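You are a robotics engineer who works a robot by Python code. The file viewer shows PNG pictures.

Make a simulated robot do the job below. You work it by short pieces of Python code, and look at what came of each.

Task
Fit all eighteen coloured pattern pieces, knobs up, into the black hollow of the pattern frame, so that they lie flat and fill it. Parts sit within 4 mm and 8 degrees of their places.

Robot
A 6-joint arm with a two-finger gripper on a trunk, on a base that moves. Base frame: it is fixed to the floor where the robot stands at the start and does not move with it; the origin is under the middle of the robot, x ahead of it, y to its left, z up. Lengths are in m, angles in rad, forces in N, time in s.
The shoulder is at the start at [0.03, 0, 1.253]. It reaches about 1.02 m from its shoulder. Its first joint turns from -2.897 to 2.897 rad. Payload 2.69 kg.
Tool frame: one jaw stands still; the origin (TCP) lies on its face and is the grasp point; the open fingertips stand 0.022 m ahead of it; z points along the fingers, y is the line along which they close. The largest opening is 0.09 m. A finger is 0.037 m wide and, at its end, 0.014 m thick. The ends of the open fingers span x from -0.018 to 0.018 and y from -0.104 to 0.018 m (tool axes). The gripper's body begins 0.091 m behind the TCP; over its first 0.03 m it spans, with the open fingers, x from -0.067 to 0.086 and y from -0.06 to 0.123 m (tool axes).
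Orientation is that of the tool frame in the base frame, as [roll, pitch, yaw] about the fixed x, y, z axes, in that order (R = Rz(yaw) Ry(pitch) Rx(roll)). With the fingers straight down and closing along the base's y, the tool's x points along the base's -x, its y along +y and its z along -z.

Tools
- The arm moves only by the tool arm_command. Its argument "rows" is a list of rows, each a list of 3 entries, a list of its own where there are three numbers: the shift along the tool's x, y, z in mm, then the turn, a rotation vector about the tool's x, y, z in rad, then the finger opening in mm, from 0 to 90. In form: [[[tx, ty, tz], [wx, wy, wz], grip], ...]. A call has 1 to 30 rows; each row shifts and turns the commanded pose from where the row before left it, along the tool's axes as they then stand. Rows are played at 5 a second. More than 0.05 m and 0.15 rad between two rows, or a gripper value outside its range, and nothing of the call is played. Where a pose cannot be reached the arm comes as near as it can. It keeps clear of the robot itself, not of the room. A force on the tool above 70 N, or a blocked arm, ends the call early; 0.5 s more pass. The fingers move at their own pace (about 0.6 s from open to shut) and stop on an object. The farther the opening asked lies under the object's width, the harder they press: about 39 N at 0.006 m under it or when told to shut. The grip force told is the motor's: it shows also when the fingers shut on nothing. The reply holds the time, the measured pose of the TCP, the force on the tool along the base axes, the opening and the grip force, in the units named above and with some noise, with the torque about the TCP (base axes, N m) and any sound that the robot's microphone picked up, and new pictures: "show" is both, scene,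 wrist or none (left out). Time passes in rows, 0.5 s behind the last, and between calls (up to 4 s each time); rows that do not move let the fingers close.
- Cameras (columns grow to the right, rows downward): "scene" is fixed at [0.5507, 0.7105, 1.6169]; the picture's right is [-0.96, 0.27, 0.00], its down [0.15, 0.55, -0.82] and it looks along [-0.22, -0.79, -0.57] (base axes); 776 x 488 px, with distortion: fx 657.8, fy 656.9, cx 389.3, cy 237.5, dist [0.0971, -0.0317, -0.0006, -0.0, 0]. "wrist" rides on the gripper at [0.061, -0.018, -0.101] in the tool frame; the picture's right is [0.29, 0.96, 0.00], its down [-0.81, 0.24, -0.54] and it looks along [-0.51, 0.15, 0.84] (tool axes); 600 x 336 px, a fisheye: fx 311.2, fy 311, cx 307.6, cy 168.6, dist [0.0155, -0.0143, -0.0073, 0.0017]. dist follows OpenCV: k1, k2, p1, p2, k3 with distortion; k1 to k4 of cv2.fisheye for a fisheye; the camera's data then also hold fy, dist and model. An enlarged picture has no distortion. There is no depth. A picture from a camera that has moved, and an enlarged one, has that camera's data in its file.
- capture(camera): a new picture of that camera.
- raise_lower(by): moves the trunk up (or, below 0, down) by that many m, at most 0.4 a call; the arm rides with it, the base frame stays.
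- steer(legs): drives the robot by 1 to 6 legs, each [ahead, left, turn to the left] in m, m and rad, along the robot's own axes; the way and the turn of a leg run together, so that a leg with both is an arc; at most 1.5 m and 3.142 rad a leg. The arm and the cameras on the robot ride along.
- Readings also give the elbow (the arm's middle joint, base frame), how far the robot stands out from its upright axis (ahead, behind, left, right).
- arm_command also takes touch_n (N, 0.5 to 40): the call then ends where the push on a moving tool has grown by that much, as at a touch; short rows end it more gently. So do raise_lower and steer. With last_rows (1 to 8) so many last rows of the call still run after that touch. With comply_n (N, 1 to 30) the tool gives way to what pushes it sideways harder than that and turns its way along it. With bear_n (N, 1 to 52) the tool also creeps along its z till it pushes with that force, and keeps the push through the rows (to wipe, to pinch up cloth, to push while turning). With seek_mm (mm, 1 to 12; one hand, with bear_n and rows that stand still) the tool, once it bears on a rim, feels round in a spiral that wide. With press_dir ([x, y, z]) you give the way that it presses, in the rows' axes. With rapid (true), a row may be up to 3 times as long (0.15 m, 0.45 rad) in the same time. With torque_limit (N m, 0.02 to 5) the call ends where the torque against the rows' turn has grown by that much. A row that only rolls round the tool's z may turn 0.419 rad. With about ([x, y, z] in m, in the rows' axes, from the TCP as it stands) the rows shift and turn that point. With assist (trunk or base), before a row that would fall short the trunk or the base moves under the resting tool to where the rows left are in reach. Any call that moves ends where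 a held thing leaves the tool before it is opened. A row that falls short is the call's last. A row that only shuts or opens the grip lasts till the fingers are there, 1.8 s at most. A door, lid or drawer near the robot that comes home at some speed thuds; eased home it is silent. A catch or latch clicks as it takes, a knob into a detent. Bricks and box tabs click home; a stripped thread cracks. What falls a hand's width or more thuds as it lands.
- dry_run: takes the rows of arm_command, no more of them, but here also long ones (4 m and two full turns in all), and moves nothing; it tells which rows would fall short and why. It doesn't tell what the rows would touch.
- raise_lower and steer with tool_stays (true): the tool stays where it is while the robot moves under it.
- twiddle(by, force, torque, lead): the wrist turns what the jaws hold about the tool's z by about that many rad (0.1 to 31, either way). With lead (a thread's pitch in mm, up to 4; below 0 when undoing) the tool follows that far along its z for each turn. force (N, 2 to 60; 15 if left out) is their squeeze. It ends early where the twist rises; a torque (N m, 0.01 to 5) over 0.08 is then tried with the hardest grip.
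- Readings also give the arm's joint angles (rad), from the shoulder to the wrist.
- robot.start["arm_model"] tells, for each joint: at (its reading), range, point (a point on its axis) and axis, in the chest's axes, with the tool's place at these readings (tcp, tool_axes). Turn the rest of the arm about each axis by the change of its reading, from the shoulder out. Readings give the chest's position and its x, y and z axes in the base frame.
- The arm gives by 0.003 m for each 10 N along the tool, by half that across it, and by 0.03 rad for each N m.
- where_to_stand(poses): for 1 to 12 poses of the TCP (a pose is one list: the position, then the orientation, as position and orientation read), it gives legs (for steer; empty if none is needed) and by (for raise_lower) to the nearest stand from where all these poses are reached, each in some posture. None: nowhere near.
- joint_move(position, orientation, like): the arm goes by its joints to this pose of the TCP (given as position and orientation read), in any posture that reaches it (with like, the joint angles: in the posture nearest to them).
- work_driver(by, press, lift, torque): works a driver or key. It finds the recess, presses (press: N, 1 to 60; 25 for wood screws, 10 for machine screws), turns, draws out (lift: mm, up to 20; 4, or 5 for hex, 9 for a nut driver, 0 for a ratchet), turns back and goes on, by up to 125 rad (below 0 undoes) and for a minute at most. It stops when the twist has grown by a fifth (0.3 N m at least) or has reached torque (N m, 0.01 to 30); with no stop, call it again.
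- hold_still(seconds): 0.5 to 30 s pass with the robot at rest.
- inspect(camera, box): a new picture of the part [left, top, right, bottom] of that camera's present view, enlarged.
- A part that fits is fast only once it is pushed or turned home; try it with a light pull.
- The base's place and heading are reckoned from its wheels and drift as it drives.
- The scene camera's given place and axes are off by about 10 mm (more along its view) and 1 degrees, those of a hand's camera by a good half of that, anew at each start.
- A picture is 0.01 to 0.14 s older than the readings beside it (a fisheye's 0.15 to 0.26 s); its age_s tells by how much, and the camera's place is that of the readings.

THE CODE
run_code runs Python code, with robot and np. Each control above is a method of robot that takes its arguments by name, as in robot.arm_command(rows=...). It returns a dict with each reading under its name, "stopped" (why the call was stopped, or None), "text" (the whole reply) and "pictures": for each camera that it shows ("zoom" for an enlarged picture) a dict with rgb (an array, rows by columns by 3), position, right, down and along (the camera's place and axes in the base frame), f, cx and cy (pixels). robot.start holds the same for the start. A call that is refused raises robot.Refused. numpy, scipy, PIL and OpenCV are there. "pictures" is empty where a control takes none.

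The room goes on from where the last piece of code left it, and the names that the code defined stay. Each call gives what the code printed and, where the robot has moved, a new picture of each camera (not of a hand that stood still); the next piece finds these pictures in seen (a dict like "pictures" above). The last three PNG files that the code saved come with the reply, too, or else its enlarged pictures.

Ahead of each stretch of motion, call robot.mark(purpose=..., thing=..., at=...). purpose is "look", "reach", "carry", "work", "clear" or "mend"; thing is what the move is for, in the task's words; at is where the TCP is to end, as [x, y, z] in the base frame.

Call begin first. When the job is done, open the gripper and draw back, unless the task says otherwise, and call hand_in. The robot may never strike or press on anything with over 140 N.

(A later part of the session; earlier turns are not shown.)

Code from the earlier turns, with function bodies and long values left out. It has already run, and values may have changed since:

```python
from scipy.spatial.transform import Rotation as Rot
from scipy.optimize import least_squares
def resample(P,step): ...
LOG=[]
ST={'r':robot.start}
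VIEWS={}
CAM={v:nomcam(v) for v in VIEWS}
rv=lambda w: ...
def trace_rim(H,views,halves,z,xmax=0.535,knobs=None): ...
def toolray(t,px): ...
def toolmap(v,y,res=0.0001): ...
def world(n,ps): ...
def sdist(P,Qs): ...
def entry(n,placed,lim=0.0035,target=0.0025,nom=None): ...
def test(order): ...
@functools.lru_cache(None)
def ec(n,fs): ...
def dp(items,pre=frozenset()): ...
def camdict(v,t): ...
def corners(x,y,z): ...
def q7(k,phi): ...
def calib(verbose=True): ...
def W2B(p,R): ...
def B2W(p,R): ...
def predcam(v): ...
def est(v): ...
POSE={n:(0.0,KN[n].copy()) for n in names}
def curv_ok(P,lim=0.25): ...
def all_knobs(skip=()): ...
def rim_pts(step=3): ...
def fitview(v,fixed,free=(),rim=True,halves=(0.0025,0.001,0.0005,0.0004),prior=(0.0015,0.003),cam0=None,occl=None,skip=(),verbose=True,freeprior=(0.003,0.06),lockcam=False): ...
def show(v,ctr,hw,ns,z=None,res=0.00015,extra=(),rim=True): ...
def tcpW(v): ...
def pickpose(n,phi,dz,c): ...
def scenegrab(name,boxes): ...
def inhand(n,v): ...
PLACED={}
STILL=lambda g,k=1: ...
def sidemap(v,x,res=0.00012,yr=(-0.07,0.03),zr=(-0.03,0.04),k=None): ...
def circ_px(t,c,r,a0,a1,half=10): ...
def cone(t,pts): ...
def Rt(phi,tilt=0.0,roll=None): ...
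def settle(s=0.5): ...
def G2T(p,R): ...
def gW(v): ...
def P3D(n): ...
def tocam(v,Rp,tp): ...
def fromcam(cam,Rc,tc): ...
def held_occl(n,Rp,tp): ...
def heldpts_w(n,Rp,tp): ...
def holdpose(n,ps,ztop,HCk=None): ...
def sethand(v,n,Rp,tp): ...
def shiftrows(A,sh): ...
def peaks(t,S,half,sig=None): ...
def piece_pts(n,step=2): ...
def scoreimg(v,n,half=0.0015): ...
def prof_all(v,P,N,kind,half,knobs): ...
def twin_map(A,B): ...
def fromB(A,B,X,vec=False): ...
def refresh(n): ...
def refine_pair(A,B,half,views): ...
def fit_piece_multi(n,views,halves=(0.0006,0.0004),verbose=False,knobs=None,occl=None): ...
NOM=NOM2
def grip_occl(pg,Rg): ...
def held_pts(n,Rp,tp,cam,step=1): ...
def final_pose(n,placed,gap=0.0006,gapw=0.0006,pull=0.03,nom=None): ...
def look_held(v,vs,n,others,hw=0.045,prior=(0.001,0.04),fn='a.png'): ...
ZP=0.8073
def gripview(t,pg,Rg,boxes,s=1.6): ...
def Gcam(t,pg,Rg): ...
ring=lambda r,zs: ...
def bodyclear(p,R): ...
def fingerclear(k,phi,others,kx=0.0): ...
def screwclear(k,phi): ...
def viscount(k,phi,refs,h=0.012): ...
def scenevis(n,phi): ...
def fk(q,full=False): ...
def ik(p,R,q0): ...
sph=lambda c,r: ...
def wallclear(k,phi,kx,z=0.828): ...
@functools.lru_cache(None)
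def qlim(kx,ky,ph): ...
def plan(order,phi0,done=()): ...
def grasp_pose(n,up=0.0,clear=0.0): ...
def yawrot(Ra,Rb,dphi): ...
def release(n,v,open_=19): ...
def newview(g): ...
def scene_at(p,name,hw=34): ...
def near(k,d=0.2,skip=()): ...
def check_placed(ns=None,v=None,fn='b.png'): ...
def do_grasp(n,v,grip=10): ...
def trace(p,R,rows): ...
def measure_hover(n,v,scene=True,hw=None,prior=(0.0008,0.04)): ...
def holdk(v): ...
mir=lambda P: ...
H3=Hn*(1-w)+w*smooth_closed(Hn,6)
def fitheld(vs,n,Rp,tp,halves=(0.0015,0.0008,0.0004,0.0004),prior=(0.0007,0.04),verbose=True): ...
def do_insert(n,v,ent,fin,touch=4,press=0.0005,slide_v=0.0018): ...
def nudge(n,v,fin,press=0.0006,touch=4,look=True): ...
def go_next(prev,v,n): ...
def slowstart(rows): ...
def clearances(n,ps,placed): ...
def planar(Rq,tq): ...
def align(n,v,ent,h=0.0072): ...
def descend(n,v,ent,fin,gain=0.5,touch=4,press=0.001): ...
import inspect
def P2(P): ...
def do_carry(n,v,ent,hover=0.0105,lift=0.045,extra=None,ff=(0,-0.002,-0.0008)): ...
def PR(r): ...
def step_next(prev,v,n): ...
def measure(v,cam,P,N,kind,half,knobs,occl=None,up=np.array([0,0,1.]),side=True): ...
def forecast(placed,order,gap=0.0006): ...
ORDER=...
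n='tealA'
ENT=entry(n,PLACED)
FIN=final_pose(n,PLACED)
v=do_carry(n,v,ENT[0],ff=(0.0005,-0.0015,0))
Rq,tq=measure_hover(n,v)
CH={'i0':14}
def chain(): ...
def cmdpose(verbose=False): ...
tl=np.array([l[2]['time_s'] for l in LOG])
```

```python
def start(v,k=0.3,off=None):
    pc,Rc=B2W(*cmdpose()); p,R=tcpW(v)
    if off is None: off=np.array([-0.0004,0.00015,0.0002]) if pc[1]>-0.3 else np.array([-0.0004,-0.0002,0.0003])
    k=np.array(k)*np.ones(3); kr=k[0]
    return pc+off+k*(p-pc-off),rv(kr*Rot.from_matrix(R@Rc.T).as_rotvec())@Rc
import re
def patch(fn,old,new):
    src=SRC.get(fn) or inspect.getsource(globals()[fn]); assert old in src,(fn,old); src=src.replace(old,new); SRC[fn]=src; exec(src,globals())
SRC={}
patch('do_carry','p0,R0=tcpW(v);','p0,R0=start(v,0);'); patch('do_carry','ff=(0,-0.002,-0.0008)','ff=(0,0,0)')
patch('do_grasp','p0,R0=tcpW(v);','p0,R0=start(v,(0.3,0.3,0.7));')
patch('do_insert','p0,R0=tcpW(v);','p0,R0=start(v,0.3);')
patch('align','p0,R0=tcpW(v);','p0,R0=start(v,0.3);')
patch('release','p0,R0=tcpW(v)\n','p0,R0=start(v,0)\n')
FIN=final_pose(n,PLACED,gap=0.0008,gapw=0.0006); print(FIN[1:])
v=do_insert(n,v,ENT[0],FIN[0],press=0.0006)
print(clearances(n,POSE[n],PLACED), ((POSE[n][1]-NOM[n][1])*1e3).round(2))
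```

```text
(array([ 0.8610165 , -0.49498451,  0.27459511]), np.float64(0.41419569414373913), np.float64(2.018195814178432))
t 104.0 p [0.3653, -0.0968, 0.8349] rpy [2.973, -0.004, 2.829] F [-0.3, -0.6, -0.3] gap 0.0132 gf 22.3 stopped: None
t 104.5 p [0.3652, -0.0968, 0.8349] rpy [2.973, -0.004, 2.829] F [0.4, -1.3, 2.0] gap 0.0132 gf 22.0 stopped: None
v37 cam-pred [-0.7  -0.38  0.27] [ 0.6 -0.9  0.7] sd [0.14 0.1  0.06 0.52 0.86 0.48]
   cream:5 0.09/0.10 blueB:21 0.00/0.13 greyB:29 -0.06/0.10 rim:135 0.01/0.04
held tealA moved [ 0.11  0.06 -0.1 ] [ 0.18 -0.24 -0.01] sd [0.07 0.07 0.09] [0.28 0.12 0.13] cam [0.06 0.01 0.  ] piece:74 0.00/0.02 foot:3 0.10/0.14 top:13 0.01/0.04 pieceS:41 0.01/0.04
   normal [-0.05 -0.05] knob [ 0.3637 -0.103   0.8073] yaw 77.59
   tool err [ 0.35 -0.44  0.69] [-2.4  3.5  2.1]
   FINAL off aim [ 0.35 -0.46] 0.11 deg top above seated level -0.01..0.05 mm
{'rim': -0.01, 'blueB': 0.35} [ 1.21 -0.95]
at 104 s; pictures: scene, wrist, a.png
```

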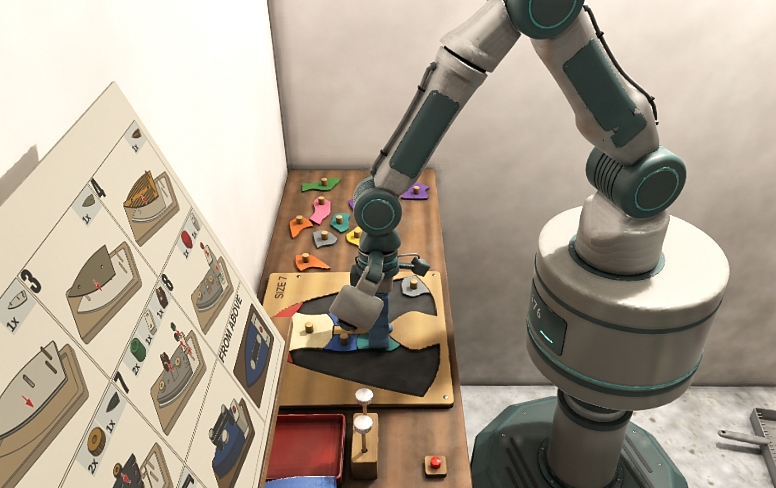

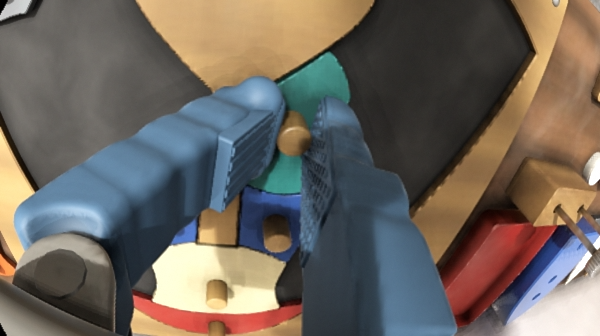

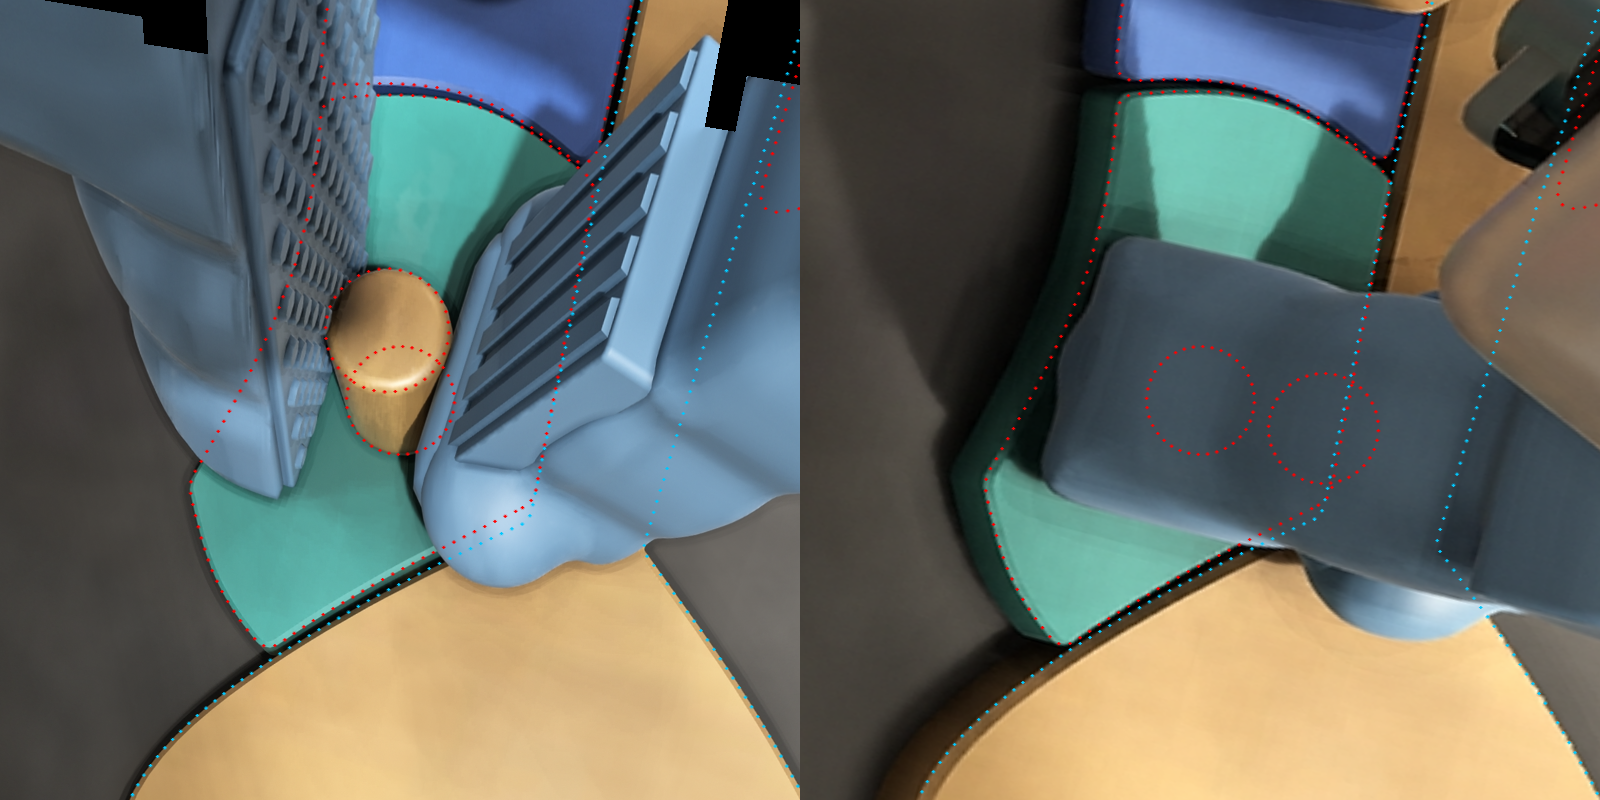

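```python
v=step_next('tealA',v,'tealB'); n='tealB'
```

```text
t 105.3 p [0.3642, -0.096, 0.8337] rpy [2.973, -0.005, 2.83] F [0.5, 0.4, 2.6] gap 0.0193 gf 0.1 stopped: None
Traceback (most recent call last):
  File "code84", line 14, in go_next
    mc,qs=trace(p0,R0,rows)
          ~~~~~^^^^^^^^^^^^
  File "code80", line 26, in trace
    p=p+R@np.array(t)*1e-3; R=R@rv(w); q,e=ik(*W2B(p,R),q); qs.append(q.copy())
                                           ~~^^^^^^^^^^^^^
  File "code75", line 15, in ik
    pp,RR,pts=fk(q,True); e=np.r_[p-pp,Rot.from_matrix(R@RR.T).as_rotvec()*0.3]
              ~~^^^^^^^^
  File "code75", line 10, in fk
    out=R@np.array(AM['tcp'])+t+CH,R@orthoR(TAX)
        ~~~~~~~~~~~~~~~~~~~~~~~^~~
TypeError: unsupported operand type(s) for +: 'float' and 'dict'
at 105 s; pictures: scene, wrist
```

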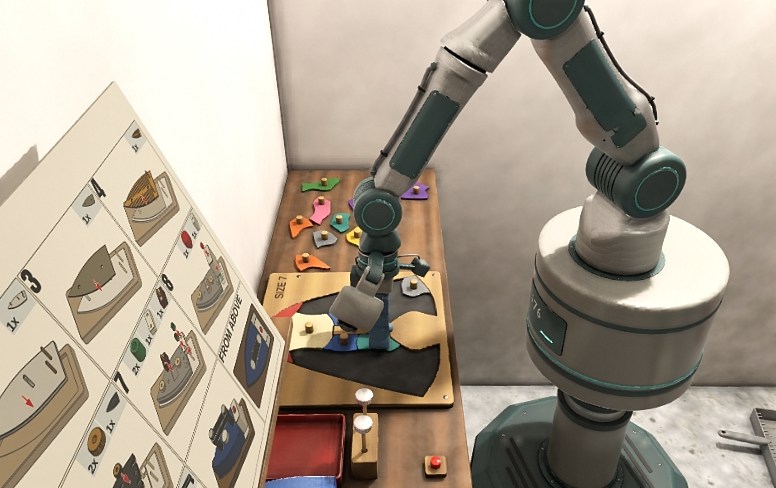

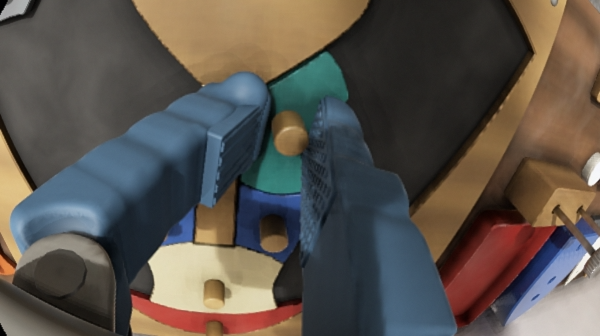

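```python
CHN=CH; CH=np.array(ST['r']['chest position'])
for f in ['chain','cmdpose']:
    src=inspect.getsource(globals()[f]).replace("CH[","CHN["); SRC[f]=src; exec(src,globals())
print(fk(np.array(ST['r']['joint angles']))[0], ST['r']['position'])
patch('go_next','p0,R0=release(prev,v)\n','p0,R0=release(prev,v) if ST["g"]<15 else B2W(*cmdpose())\n')
assert np.linalg.norm(fk(np.array(ST['r']['joint angles']))[0]-ST['r']['position'])<0.01
v=step_next('tealA',v,'tealB'); n='tealB'
```

```text
[ 0.36542883 -0.09404102  0.83545143] [0.3642, -0.096, 0.8337]
rows 14 detour 0 wall clearance 53 q5,q6,q7 [ 0.23  0.55 -0.31] [0.32 0.86 0.13]
t 109.3 p [0.3579, -0.4944, 0.8545] rpy [2.969, 0.004, 2.621] F [0.5, 0.1, 0.3] gap 0.0193 gf 0.1 stopped: None
t 109.8 p [0.358, -0.4945, 0.8544] rpy [2.969, 0.004, 2.621] F [-0.4, 0.2, -0.1] gap 0.0193 gf 0.1 stopped: None
v38 cam-pred [-0.08  1.05  0.31] [-0.   0.1 -2. ] sd [0.12 0.11 0.05 0.62 0.75 0.24]
   greenL:7 0.20/0.20 greenB:37 0.07/0.07 pinkA:28 0.03/0.05 purpleB:173 0.04/0.05 yellowA:34 0.05/0.05 tealB:46 0.05/0.05 orangeA:10 0.12/0.12 greyA:39 0.03/0.03 yellowB:110 -0.03/0.04 pinkB:30 0.11/0.11 orangeB:15 -0.04/0.06
he [ 0.0576 -0.0186 -0.1022] [-4.7  0.2 10.1] Y [-2.5  2.3  1.4  0.1  1.  -4.8 -2.3] rms [0.44 0.55 0.43 1.12 1.19 0.82]
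reach err [ 0.13 -1.89  0.74] [-2.3 -1.5  1.4]
tealA moved [0.1  0.61] -0.05 deg w 243 mad 0.03
      off nominal [ 1.31 -0.34] 0.59 deg
blueB moved [ 0.03 -0.01] -0.01 deg w 172 mad 0.05
      off nominal [ 1.68 -0.14] -0.67 deg
release shift in tool x,y [0.09 0.61] {'rim': 0.62, 'blueB': 0.68}
at 110 s; pictures: scene, wrist, a.png
```

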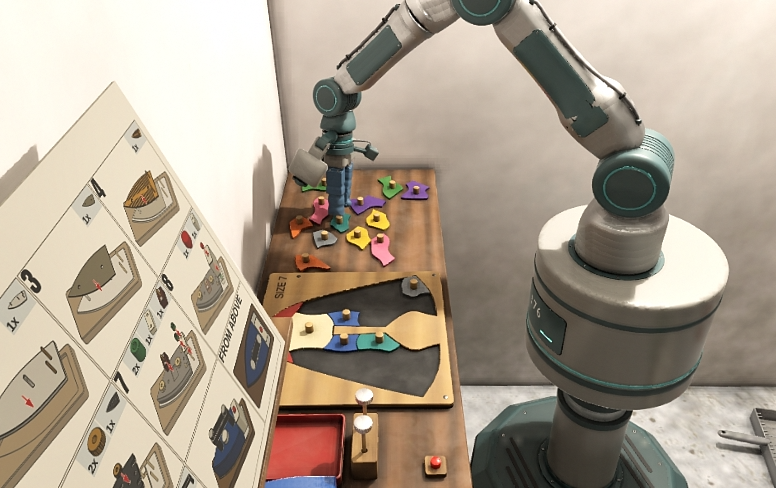

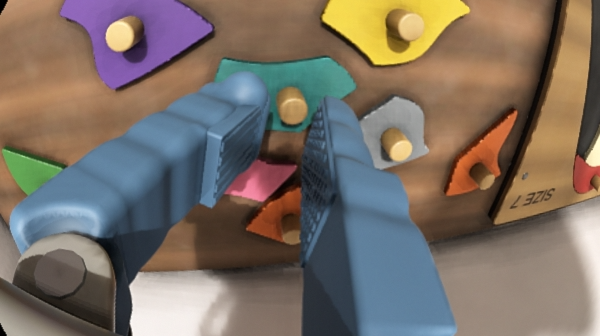

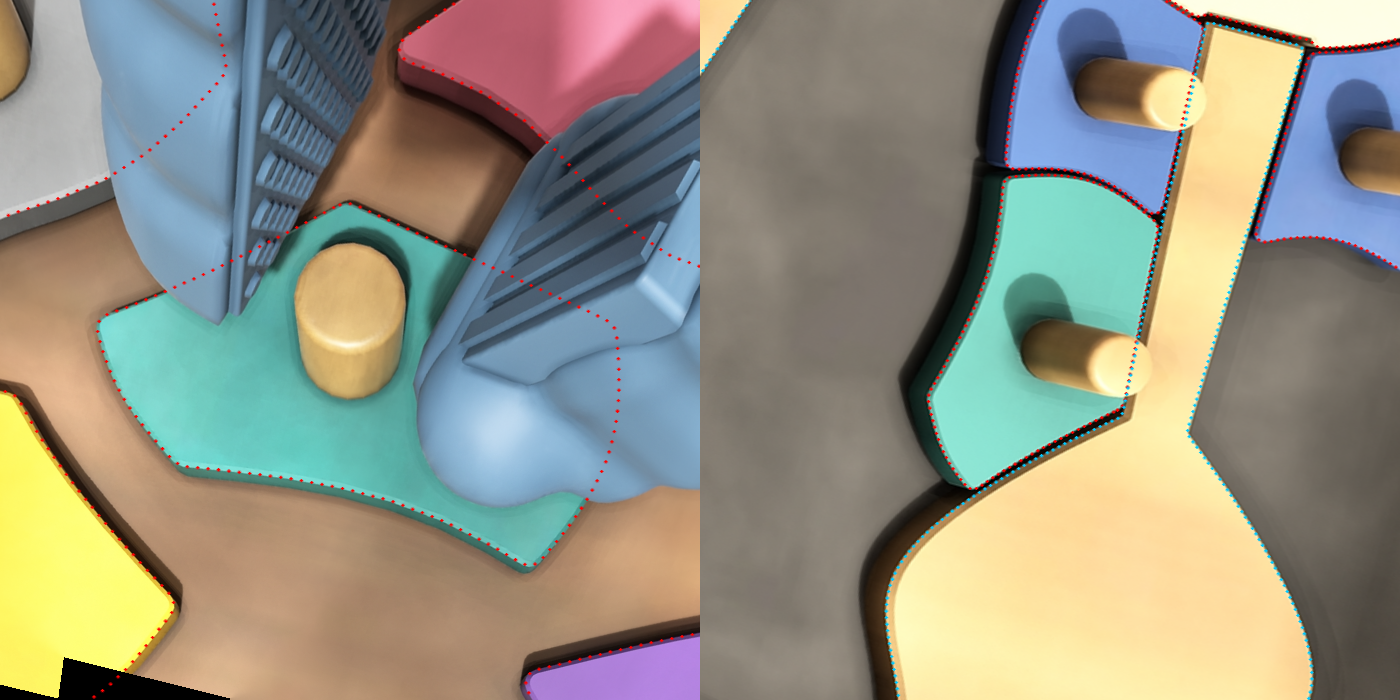

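```python
patch('release','[[0,1.0,-0.4],','[[0,0.5,-0.6],'); patch('release','R0@[0,0.001,-0.0004]','R0@[0,0.0005,-0.0006]'); patch('go_next','R0@[0,0.0015,-0.022]','R0@[0,0.002,-0.022]')
v=do_grasp(n,v)
ENT=entry(n,PLACED); FIN=final_pose(n,PLACED); print(ENT[1:],FIN[1:])
```

```text
t 112.0 p [0.3602, -0.4884, 0.8294] rpy [2.969, 0.001, 2.611] F [0.4, 0.3, 1.6] gap 0.013 gf 18.9 stopped: None
t 112.5 p [0.3603, -0.4884, 0.8294] rpy [2.969, 0.003, 2.611] F [0.0, 0.7, -0.2] gap 0.013 gf 18.3 stopped: None
v39 cam-pred [-0.27 -0.59 -0.  ] [ 0.1  1.3 -0.9] sd [0.1  0.1  0.05 0.58 0.65 0.32]
   greenL:1 0.13/0.13 greenB:6 0.07/0.07 pinkA:29 0.02/0.03 purpleB:150 0.04/0.05 yellowA:57 0.01/0.02 orangeA:8 0.12/0.12 greyA:29 0.01/0.02 yellowB:100 -0.03/0.04 orangeB:10 -0.03/0.06
held tealB moved [-0.35  0.45  0.63] [ 0.52 -0.13 -0.07] sd [0.07 0.07 0.15] [0.27 0.28 0.13] cam [-0.02  0.02 -0.02] piece:85 0.00/0.01 foot:4 -0.01/0.01 top:14 0.04/0.04 pieceS:30 0.03/0.06
   foot [ 1.13 -4.29 26.  ] normal in level frame [-0.15 -0.51] z 0.8021 tool err [1.02 0.53 0.54]
(np.float64(2.2036946938552493), np.float64(0.8391902428061092), array([-1.77947397, -3.08076478, -0.046396  ])) (array([ 1.05316126,  0.11206336, -0.28127065]), np.float64(0.38948119583417484), np.float64(1.5097199108017643))
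at 113 s; pictures: scene, wrist, a.png
```

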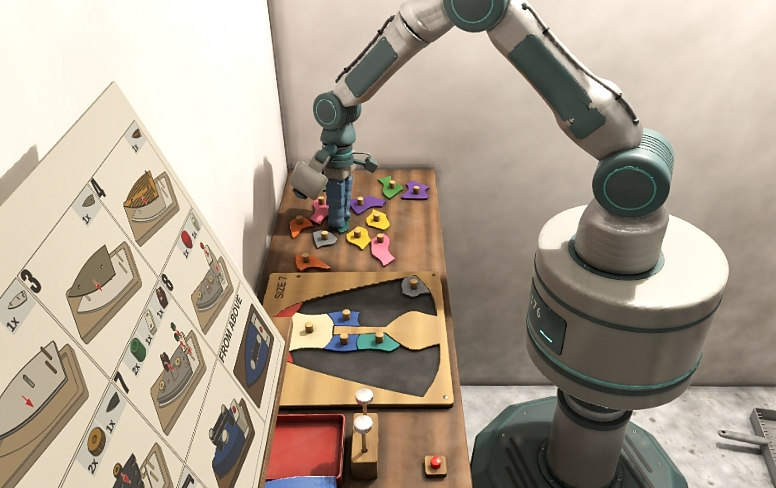

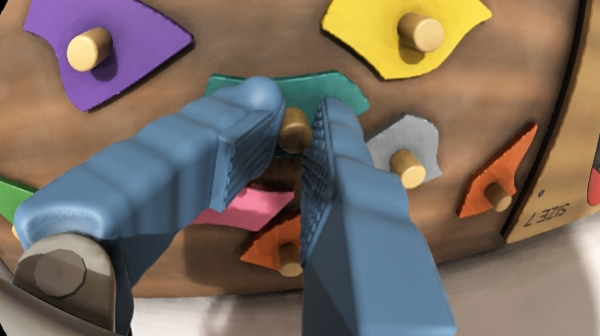

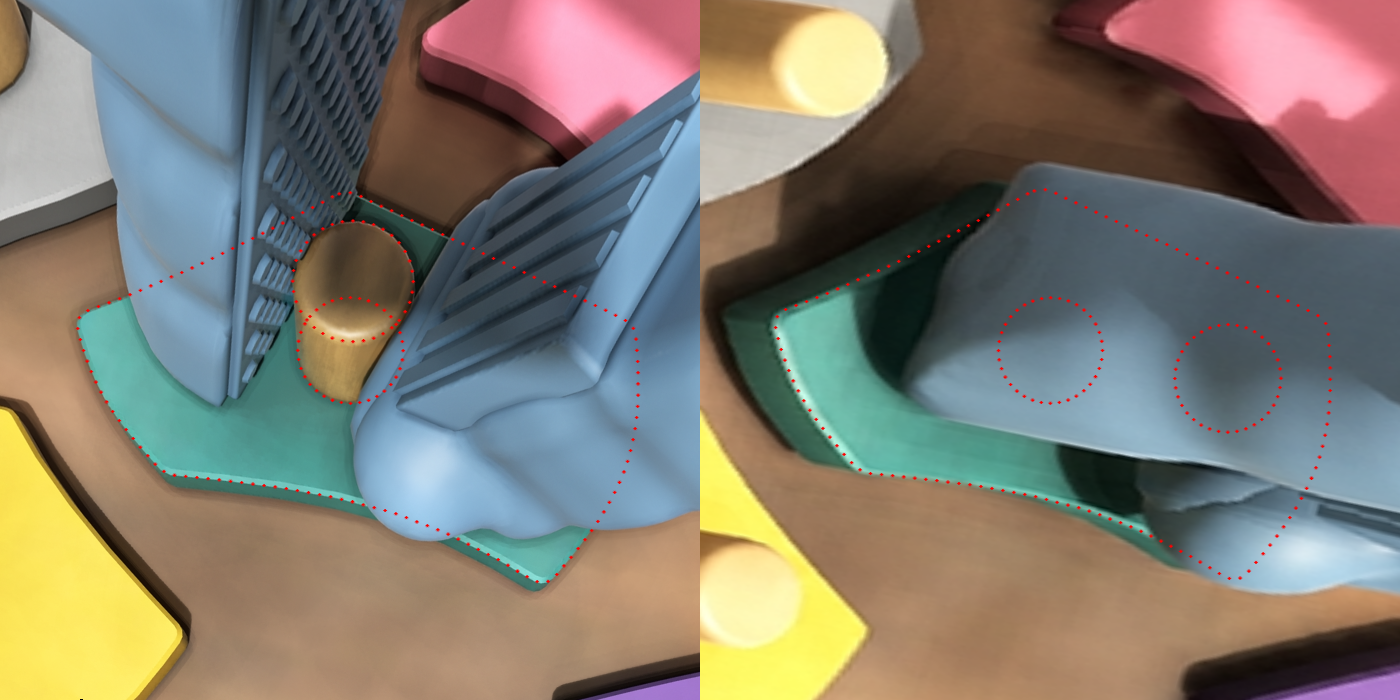

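```python
def hover_report():
    ps=planar(Rq,tq); print('off entry',((ps[1]-ENT[0][1])*1e3).round(2),'%.2f deg'%((np.degrees(ps[0]-ENT[0][0])+180)%360-180),clearances(n,ps,PLACED),'height %.1f'%((tq[2]-ZP)*1e3))
    pc,Rc=B2W(*cmdpose()); print('actual-commanded',((tcpW(v)[0]-pc)*1e3).round(2))
v=do_carry(n,v,ENT[0],hover=0.0095); Rq,tq=measure_hover(n,v); hover_report()
```

```text
rows 17 wall clearance on the way 52 mm q5,q6,q7 range [ 0.09  0.78 -1.26] [ 0.24  0.86 -0.29]
t 116.9 p [0.3415, -0.1539, 0.8414] rpy [2.975, 0.001, -1.968] F [-0.2, 0.1, 0.5] gap 0.013 gf 18.7 stopped: None
t 117.4 p [0.3415, -0.1539, 0.8414] rpy [2.977, 0.001, -1.968] F [-0.1, -0.1, -0.2] gap 0.013 gf 18.9 stopped: None
v40 cam-pred [0.28 0.06 0.44] [-0.3  0.7 -0.3] sd [0.15 0.13 0.06 0.88 0.66 0.38]
   blueA:47 -0.11/0.11 tealA:18 0.04/0.04 cream:49 -0.01/0.02 red:10 -0.32/0.32 greyB:32 -0.02/0.03 rim:72 -0.03/0.05
held tealB moved [-0.03  0.04 -0.11] [0.03 0.41 0.04] sd [0.08 0.09 0.15] [0.32 0.27 0.13] cam [-0.01  0.04 -0.02] piece:82 0.01/0.02 foot:16 0.01/0.02 top:16 0.05/0.05 pieceS:18 0.06/0.12
   normal [0.59 0.28] knob [ 0.3468 -0.1592  0.8152] yaw 97.84
   tool err [ 0.33  0.88 -1.51] [-5.5  3.1  0.5]
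off entry [0.17 0.73] 0.08 deg {'rim': 1.84, 'blueA': 2.43} height 7.9
actual-commanded [-0.03 -0.08 -1.17]
at 117 s; pictures: scene, wrist, a.png
```

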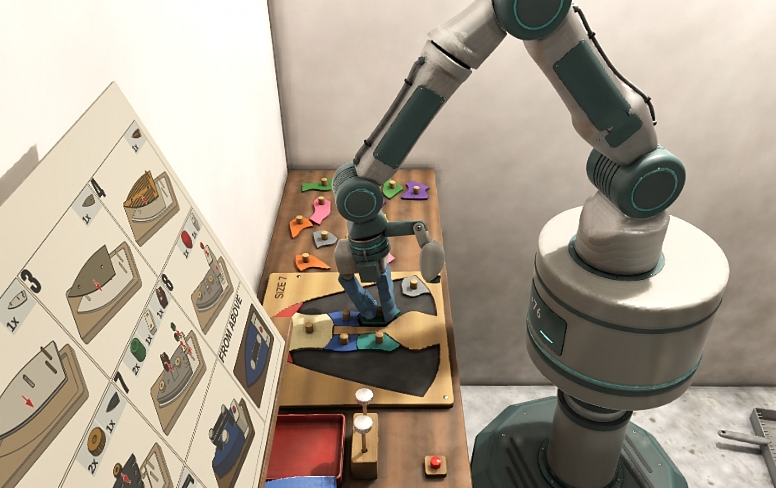

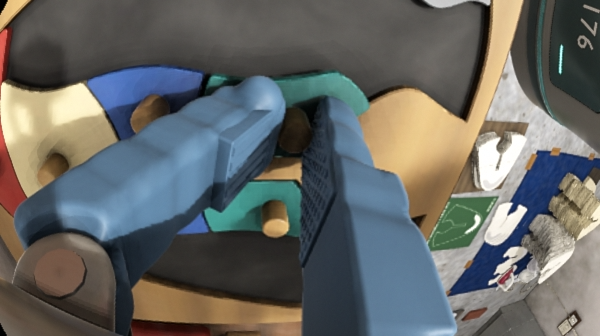

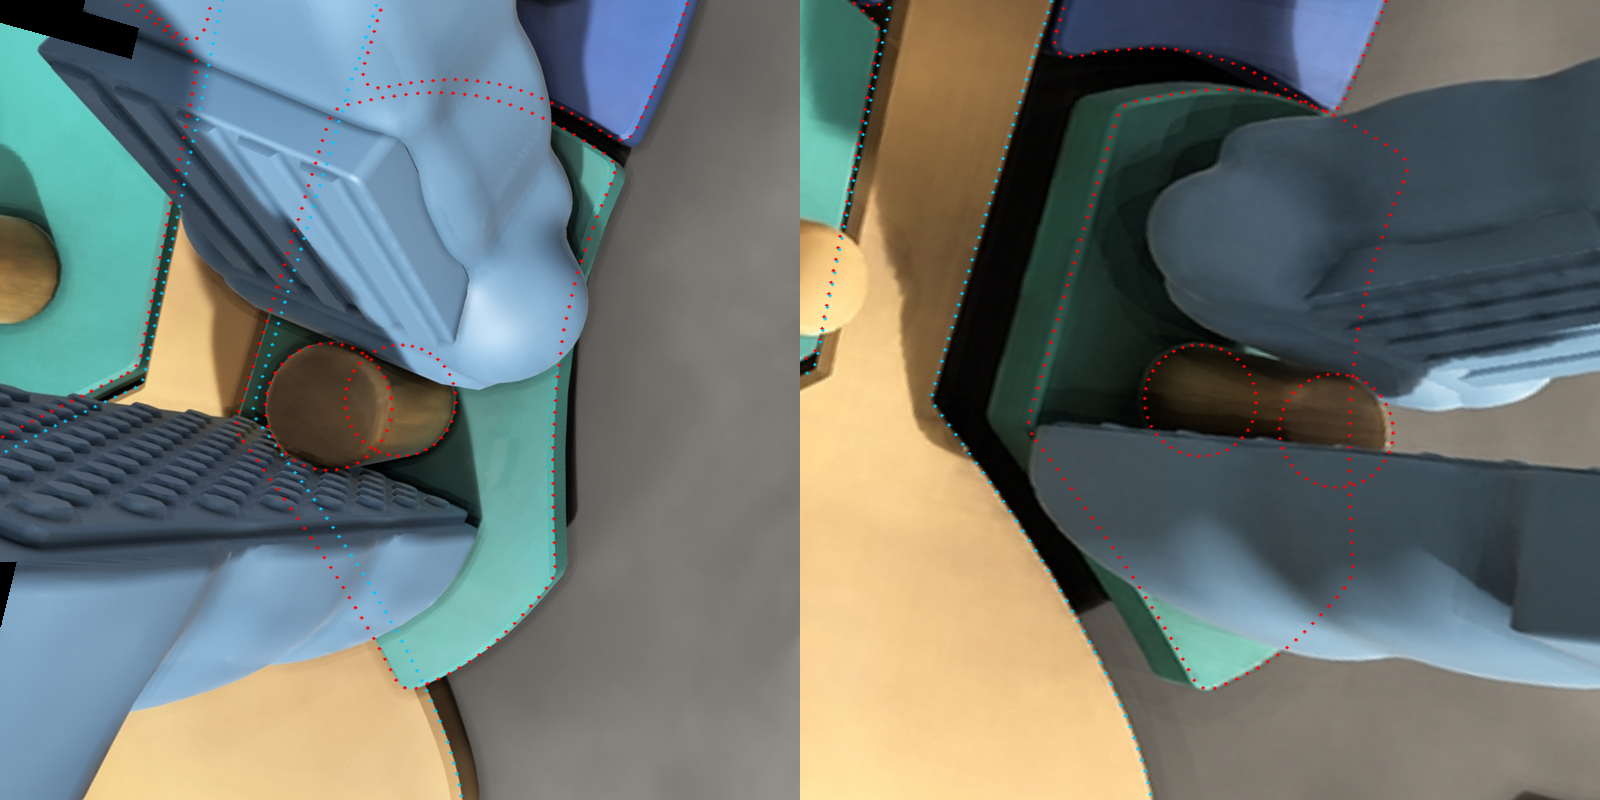

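```python
FIN=final_pose(n,PLACED,gap=0.0007,gapw=0.0005); print(FIN[1:])
v=do_insert(n,v,ENT[0],FIN[0],press=0.0006)
print(clearances(n,POSE[n],PLACED), ((POSE[n][1]-NOM[n][1])*1e3).round(2)); pc,Rc=B2W(*cmdpose()); print('actual-commanded',((tcpW(v)[0]-pc)*1e3).round(2))
```

```text
(array([ 0.99936277,  0.22558698, -0.27224821]), np.float64(0.29680826632310364), np.float64(1.6134477507382072))
t 119.6 p [0.3443, -0.1531, 0.8338] rpy [2.987, 0.005, -1.975] F [-0.2, -0.5, 4.2] gap 0.0128 gf 18.5 stopped: None
t 120.1 p [0.3443, -0.153, 0.8338] rpy [2.987, 0.005, -1.975] F [-0.7, -0.8, 3.8] gap 0.0128 gf 18.8 stopped: None
v41 cam-pred [-0.06 -0.04  0.33] [-1.1  1.1 -0.1] sd [0.16 0.14 0.06 0.99 0.72 0.39]
   blueA:41 -0.10/0.10 tealA:16 0.07/0.07 cream:43 -0.00/0.02 red:10 -0.32/0.32 greyB:31 -0.01/0.02 rim:70 -0.02/0.05
held tealB moved [-0.07 -0.01  0.01] [-0.2  -0.21 -0.05] sd [0.08 0.09 0.16] [0.32 0.31 0.14] cam [-0.05  0.05 -0.01] piece:82 0.01/0.02 foot:14 0.00/0.01 top:14 0.03/0.03 pieceS:15 0.10/0.12
   normal [-0.27  0.38] knob [ 0.3498 -0.1573  0.8076] yaw 97.26
   tool err [ 0.42 -0.49  0.83] [-3.3 -1.1 -0.3]
   FINAL off aim [ 0.39 -0.62] -0.06 deg top above seated level 0.12..0.60 mm
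{'rim': 0.73, 'blueA': 0.66} [ 1.39 -0.39]
actual-commanded [ 0.11 -0.38  0.64]
at 120 s; pictures: scene, wrist, a.png
```

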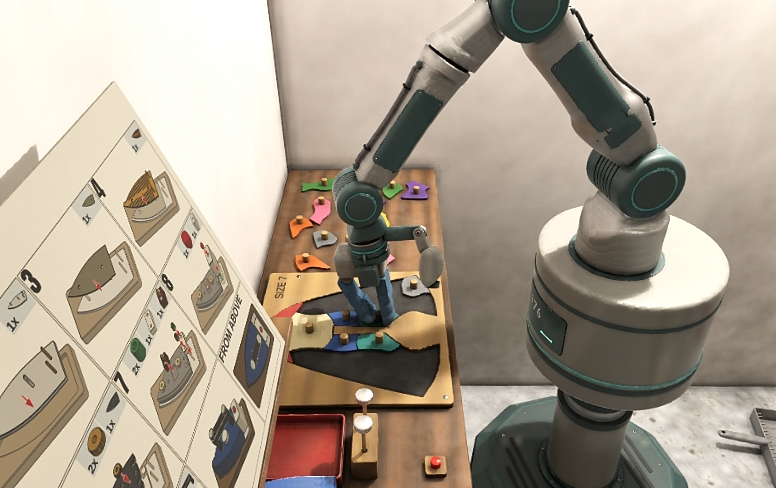

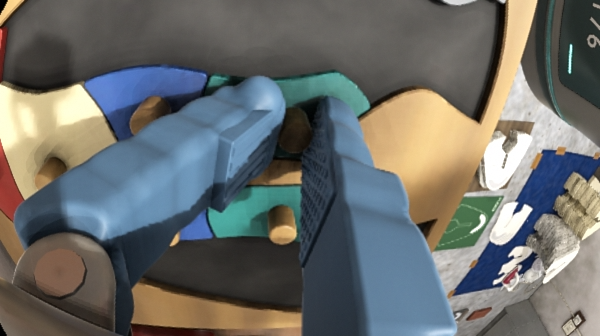

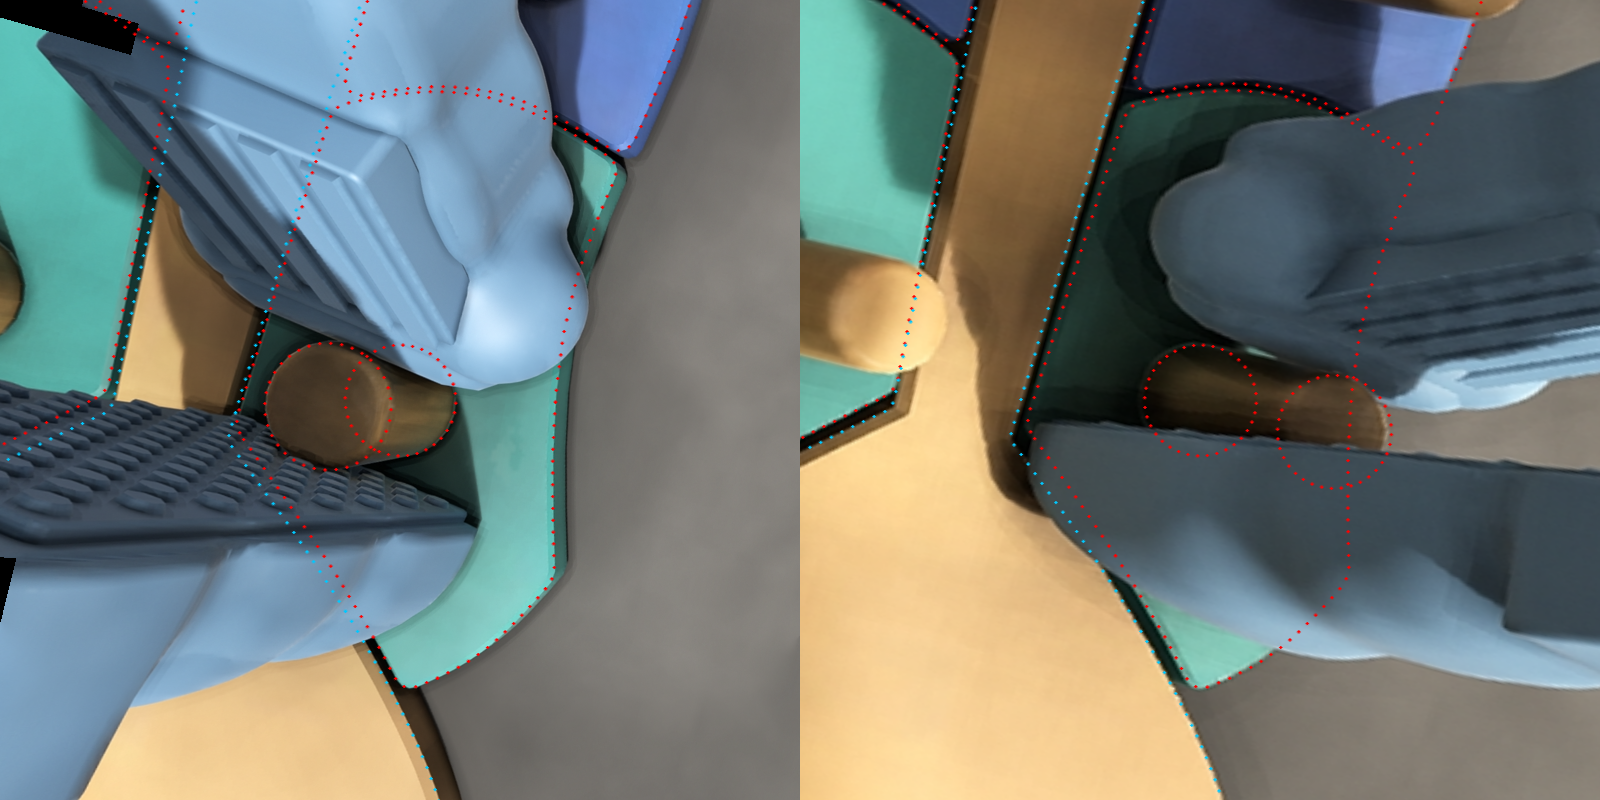

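```python
patch('start','[-0.0004,0.00015,0.0002]','[-0.0002,-0.00005,0.0002]')
pl=dict(PLACED); pl[n]=POSE[n]; forecast(pl,ORDER)
v=step_next('tealB',v,'orangeB'); n='orangeB'
```

```text
orangeB  entry clr 0.88 shift [-3.5 -0.2 -0.2] | final [0.62 0.09 0.18] gaps 0.49..0.94
orangeA  entry clr 0.83 shift [-2.9  2.   0.2] | final [ 0.65 -0.29 -0.06] gaps 0.41..1.12
yellowA  entry clr 1.04 shift [-3.   1.8  1.1] | final [ 0.65 -0.09 -0.02] gaps 0.32..1.58
yellowB  entry clr 0.94 shift [-3.5 -0.3 -1.2] | final [ 0.35 -0.38 -0.14] gaps 0.30..1.93
greenB   entry clr 1.25 shift [-3.5  0.3 -0.3] | final [ 0.57 -0.24 -0.14] gaps 0.54..1.38
greenL   entry clr 1.21 shift [-3.2  1.4  0.2] | final [ 0.83 -0.18  0.04] gaps 0.50..1.13
pinkA    entry clr 1.86 shift [-2.1  2.9  3.8] | final [ 1.03 -0.34 -0.01] gaps 0.54..0.94
pinkB    entry clr 0.74 shift [ 0.4 -0.2 -0.3] | final [ 0.48 -0.39 -0.3 ] gaps 0.58..1.87
purpleA  entry clr 0.82 shift [ 0.1 -0.2  0. ] | final [ 0.21 -0.19  0.04] gaps 0.77..2.03
greyA    entry clr 1.81 shift [-1.3 -3.3  0.4] | final [ 0.56  0.11 -0.09] gaps 0.45..1.72
purpleB  entry clr 0.90 shift [ 0.4  0.1 -0.2] | final [ 0.46  0.06 -0.1 ] gaps 0.87..1.80
t 121.0 p [0.3428, -0.1521, 0.8344] rpy [2.987, 0.003, -1.975] F [0.3, 0.4, 0.7] gap 0.0189 gf 0.1 stopped: None
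rows 13 detour 0 wall clearance 30 q5,q6,q7 [ 0.1   0.78 -1.25] [ 0.21  0.95 -0.45]
t 124.6 p [0.4506, -0.3702, 0.8522] rpy [2.971, 0.003, 3.054] F [0.1, -0.5, 0.1] gap 0.0189 gf 0.0 stopped: None
t 125.1 p [0.4506, -0.3701, 0.8523] rpy [2.971, 0.003, 3.054] F [-0.1, -0.1, -0.2] gap 0.0189 gf 0.0 stopped: None
v42 cam-pred [0.72 0.32 0.22] [-2.5 -0.  -0.7] sd [0.15 0.13 0.06 0.6  1.03 0.39]
   orangeA:66 0.06/0.07 greyA:131 0.02/0.03 yellowB:36 0.03/0.03 orangeB:40 0.03/0.05 rim:46 0.01/0.04
he [ 0.0576 -0.0186 -0.1022] [-4.6  0.1 10.2] Y [-2.4  2.3  1.5  0.1  0.9 -4.8 -2.4] rms [0.44 0.52 0.41 1.16 1.16 0.8 ]
reach err [ 0.25 -0.2  -1.43] [-7.  -1.2  0.5]
tealB moved [-0.46  0.48] 0.14 deg w 219 mad 0.04
      off nominal [0.93 0.09] -0.45 deg
blueA moved [ 0.01 -0.01] -0.03 deg w 188 mad 0.03
      off nominal [ 1.22 -0.78] -0.07 deg
release shift in tool x,y [-0.26  0.61] {'rim': 0.42, 'blueA': 1.05}
at 125 s; pictures: scene, wrist, a.png
```

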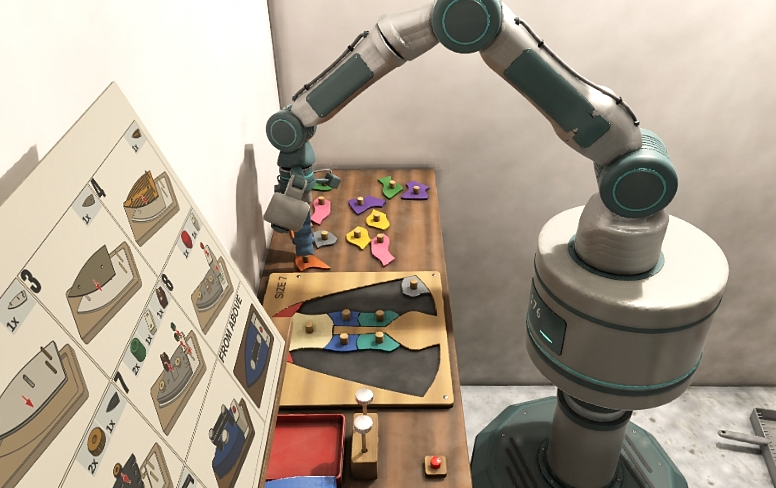

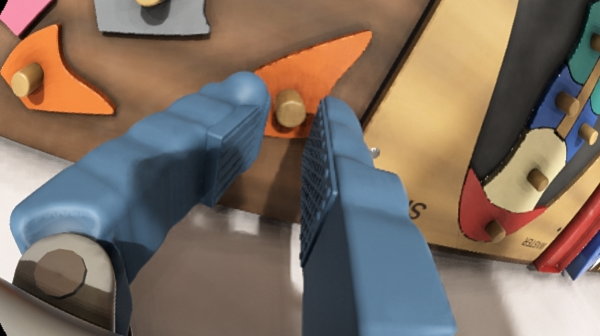

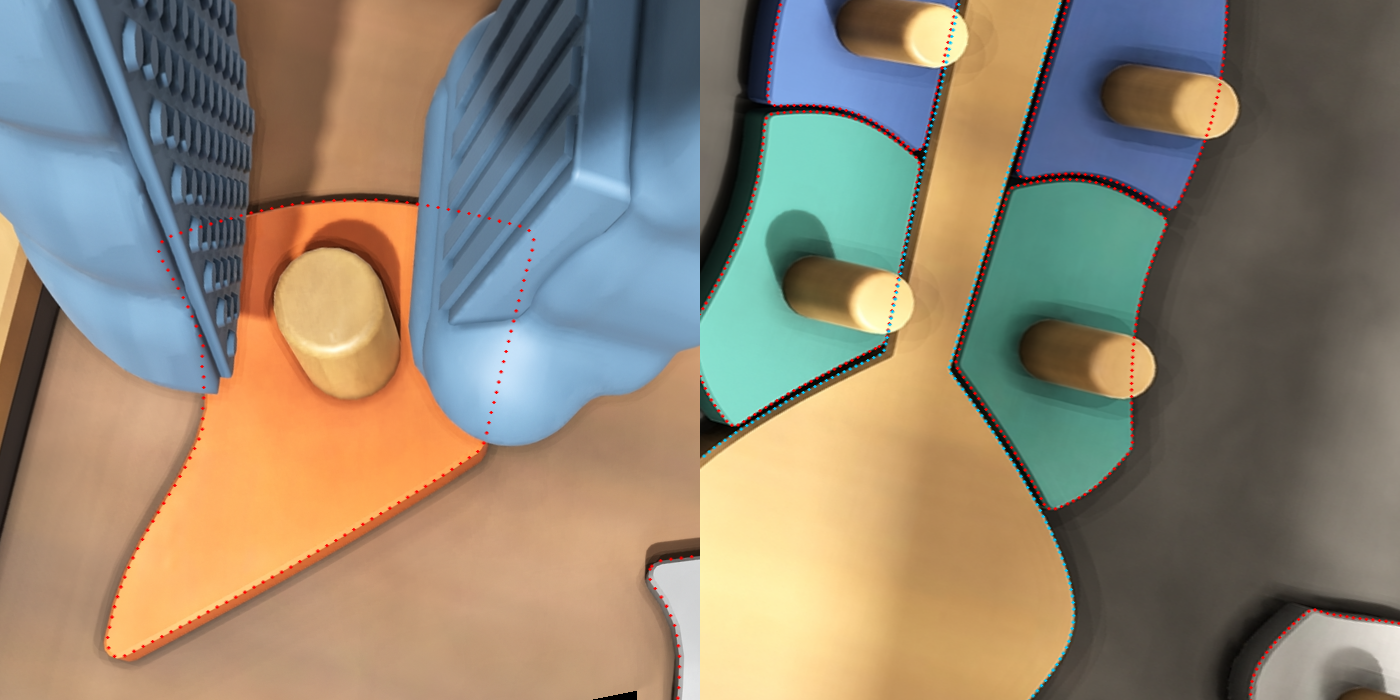

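```python
v=do_grasp(n,v)
def slidecheck(n,a,b,placed,k=6):
    out=[]
    for s in np.linspace(0,1,k):
        ps=(a[0]+((b[0]-a[0]+np.pi)%(2*np.pi)-np.pi)*s,a[1]+(b[1]-a[1])*s)
        P=world(n,ps); out.append(min(sdist(P,[resample(Q,0.0002)]).min() for Q in [H3]+[world(m,p) for m,p in placed.items() if np.linalg.norm(p[1]-ps[1])<0.15]))
    return (np.array(out)*1e3).round(2)
FIN=final_pose(n,PLACED); print(FIN[1:])
for lim in (0.0035,0.006,0.01):
    E=entry(n,PLACED,lim=lim); print(lim,E[1:],slidecheck(n,E[0],FIN[0],PLACED))
```

```text
t 127.0 p [0.452, -0.3663, 0.828] rpy [2.971, -0.001, 3.055] F [0.7, 0.7, -0.2] gap 0.0135 gf 19.8 stopped: None
t 127.5 p [0.452, -0.3664, 0.828] rpy [2.971, -0.001, 3.055] F [-0.6, 0.8, 0.8] gap 0.0128 gf 20.2 stopped: None
v43 cam-pred [-0.01 -0.03 -0.26] [-0.3  0.1  0. ] sd [0.14 0.13 0.06 0.63 1.18 0.65]
   orangeA:51 0.04/0.06 greyA:129 0.01/0.02 yellowB:24 0.04/0.04 rim:30 0.00/0.06
held orangeB moved [-0.24  0.41 -0.  ] [ 0.07 -0.18  0.39] sd [0.1  0.13 0.23] [0.42 0.35 0.18] cam [ 0.01  0.03 -0.  ] piece:87 0.02/0.04 foot:2 0.06/0.06 top:9 0.10/0.10 pieceS:18 0.12/0.13
   foot [ 0.95 -4.11 26.37] normal in level frame [ 0.17 -0.09] z 0.8014 tool err [ 0.63 -0.3   0.28]
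(array([0.6229865 , 0.09009011, 0.18042903]), np.float64(0.48838975858690453), np.float64(0.9412131150819366))
0.0035 (np.float64(0.8792302791184058), np.float64(0.5195585714724175), array([-3.51097455, -0.23802725, -0.20508622])) [0.88 0.79 0.7  0.63 0.57 0.49]
0.006 (np.float64(0.9950947779119881), np.float64(0.5195585714724175), array([-4.47229642, -0.30675419, -0.28524932])) [1.   0.87 0.76 0.66 0.58 0.49]
0.01 (np.float64(0.9950947779119881), np.float64(0.5195585714724175), array([-4.47229642, -0.30675419, -0.28524932])) [1.   0.87 0.76 0.66 0.58 0.49]
at 127 s; pictures: scene, wrist, a.png
```

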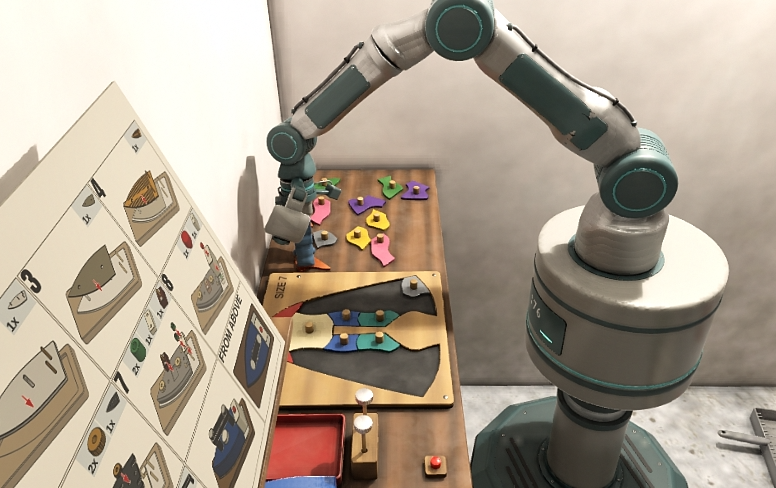

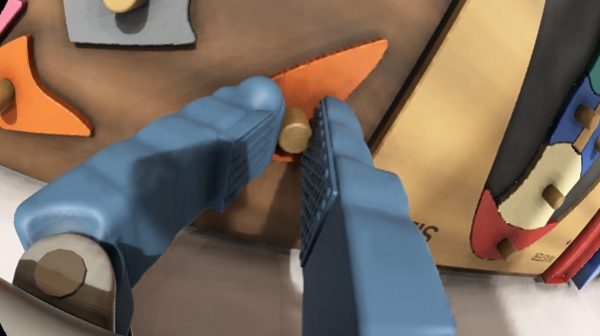

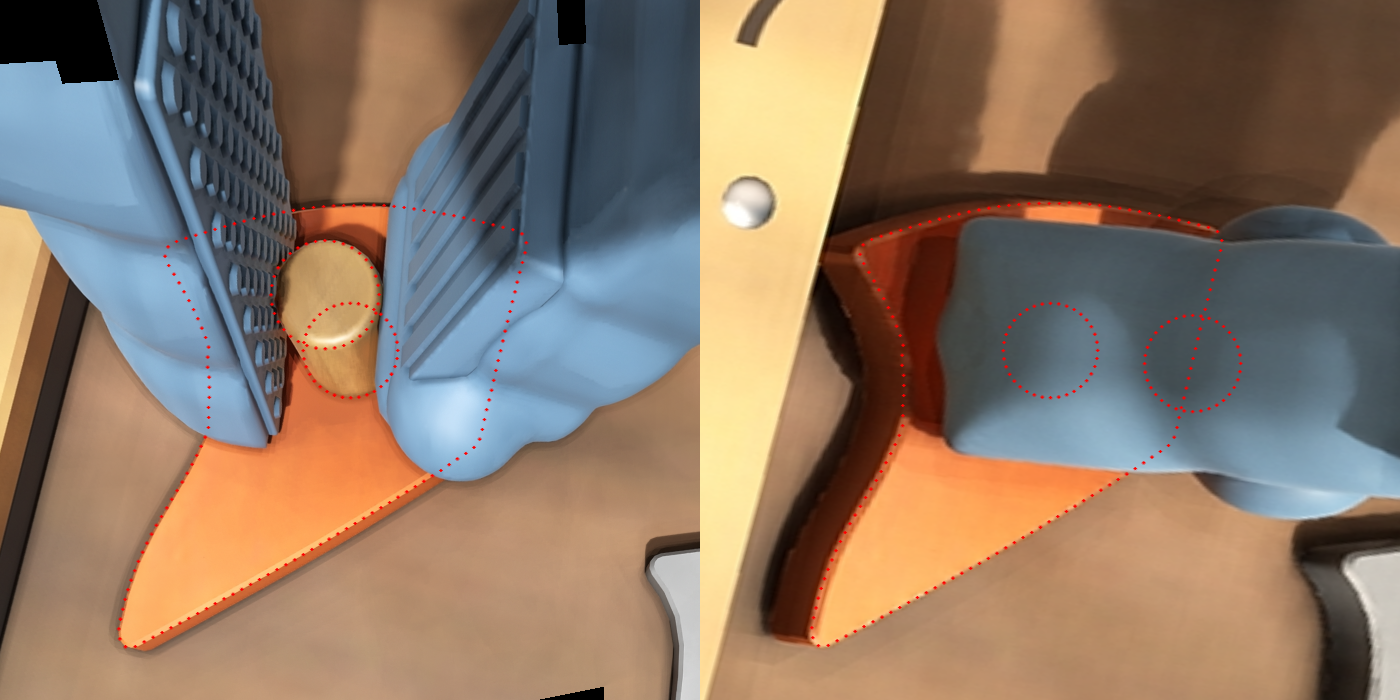

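```python
patch('entry','def entry(n,placed,lim=0.0035,target=0.0025,nom=None):','def entry(n,placed,lim=0.0035,target=0.0025,nom=None,pen=0.012):'); patch('entry','0.012*(x[:2]**2).sum()','pen*(x[:2]**2).sum()')
for lim,pen in ((0.006,0.004),(0.008,0.004),(0.012,0.002)):
    E=entry(n,PLACED,lim=lim,pen=pen); print(lim,E[1:],slidecheck(n,E[0],FIN[0],PLACED))
ENT=entry(n,PLACED,lim=0.008,pen=0.004)
v=do_carry(n,v,ENT[0],hover=0.0098); Rq,tq=measure_hover(n,v); hover_report()
```

```text
0.006 (np.float64(1.0054394203508499), np.float64(0.5195585714724175), array([-4.92549086, -0.36452752, -0.34089865])) [1.01 0.93 0.8  0.68 0.59 0.49]
0.008 (np.float64(1.0054394203508499), np.float64(0.5195585714724175), array([-4.92549086, -0.36452752, -0.34089865])) [1.01 0.93 0.8  0.68 0.59 0.49]
0.012 (np.float64(0.9958219296393959), np.float64(0.5195585714724175), array([-5.01314669, -0.3816151 , -0.3539348 ])) [1.   0.94 0.81 0.69 0.59 0.49]
rows 13 wall clearance on the way 29 mm q5,q6,q7 range [ 0.07  0.91 -1.25] [ 0.22  1.04 -0.44]
t 130.5 p [0.4519, -0.2157, 0.8439] rpy [2.97, -0.006, -2.053] F [0.4, -0.4, 0.6] gap 0.0128 gf 19.8 stopped: None
t 131.0 p [0.4522, -0.2155, 0.8437] rpy [2.97, -0.006, -2.055] F [-0.3, -1.0, -0.1] gap 0.0128 gf 20.2 stopped: None
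v44 cam-pred [-0.15 -0.39  0.15] [ 1.  -0.2 -1.4] sd [0.24 0.12 0.15 0.81 0.75 0.77]
   blueA:22 -0.08/0.09 tealA:11 0.01/0.03 cream:12 -0.02/0.02 tealB:30 -0.01/0.04 red:2 -0.21/0.21 greyB:8 0.04/0.04 rim:104 -0.01/0.06
held orangeB moved [-0.09  0.17 -0.3 ] [0.59 0.79 0.21] sd [0.11 0.11 0.13] [0.46 0.32 0.13] cam [-0.21 -0.08 -0.18] piece:84 0.03/0.04 foot:12 -0.01/0.07 top:15 0.13/0.13 pieceS:19 0.11/0.12
   normal [ 0.9  -0.53] knob [ 0.4569 -0.2204  0.8167] yaw 67.58
   tool err [ 0.76  2.9  -0.26] [-0.2  1.7 -2.8]
off entry [0.69 3.08] 0.07 deg {'rim': 4.11, 'red': 5.8, 'cream': -2.04} height 9.4
actual-commanded [0.34 2.28 0.01]
at 131 s; pictures: scene, wrist, a.png
```

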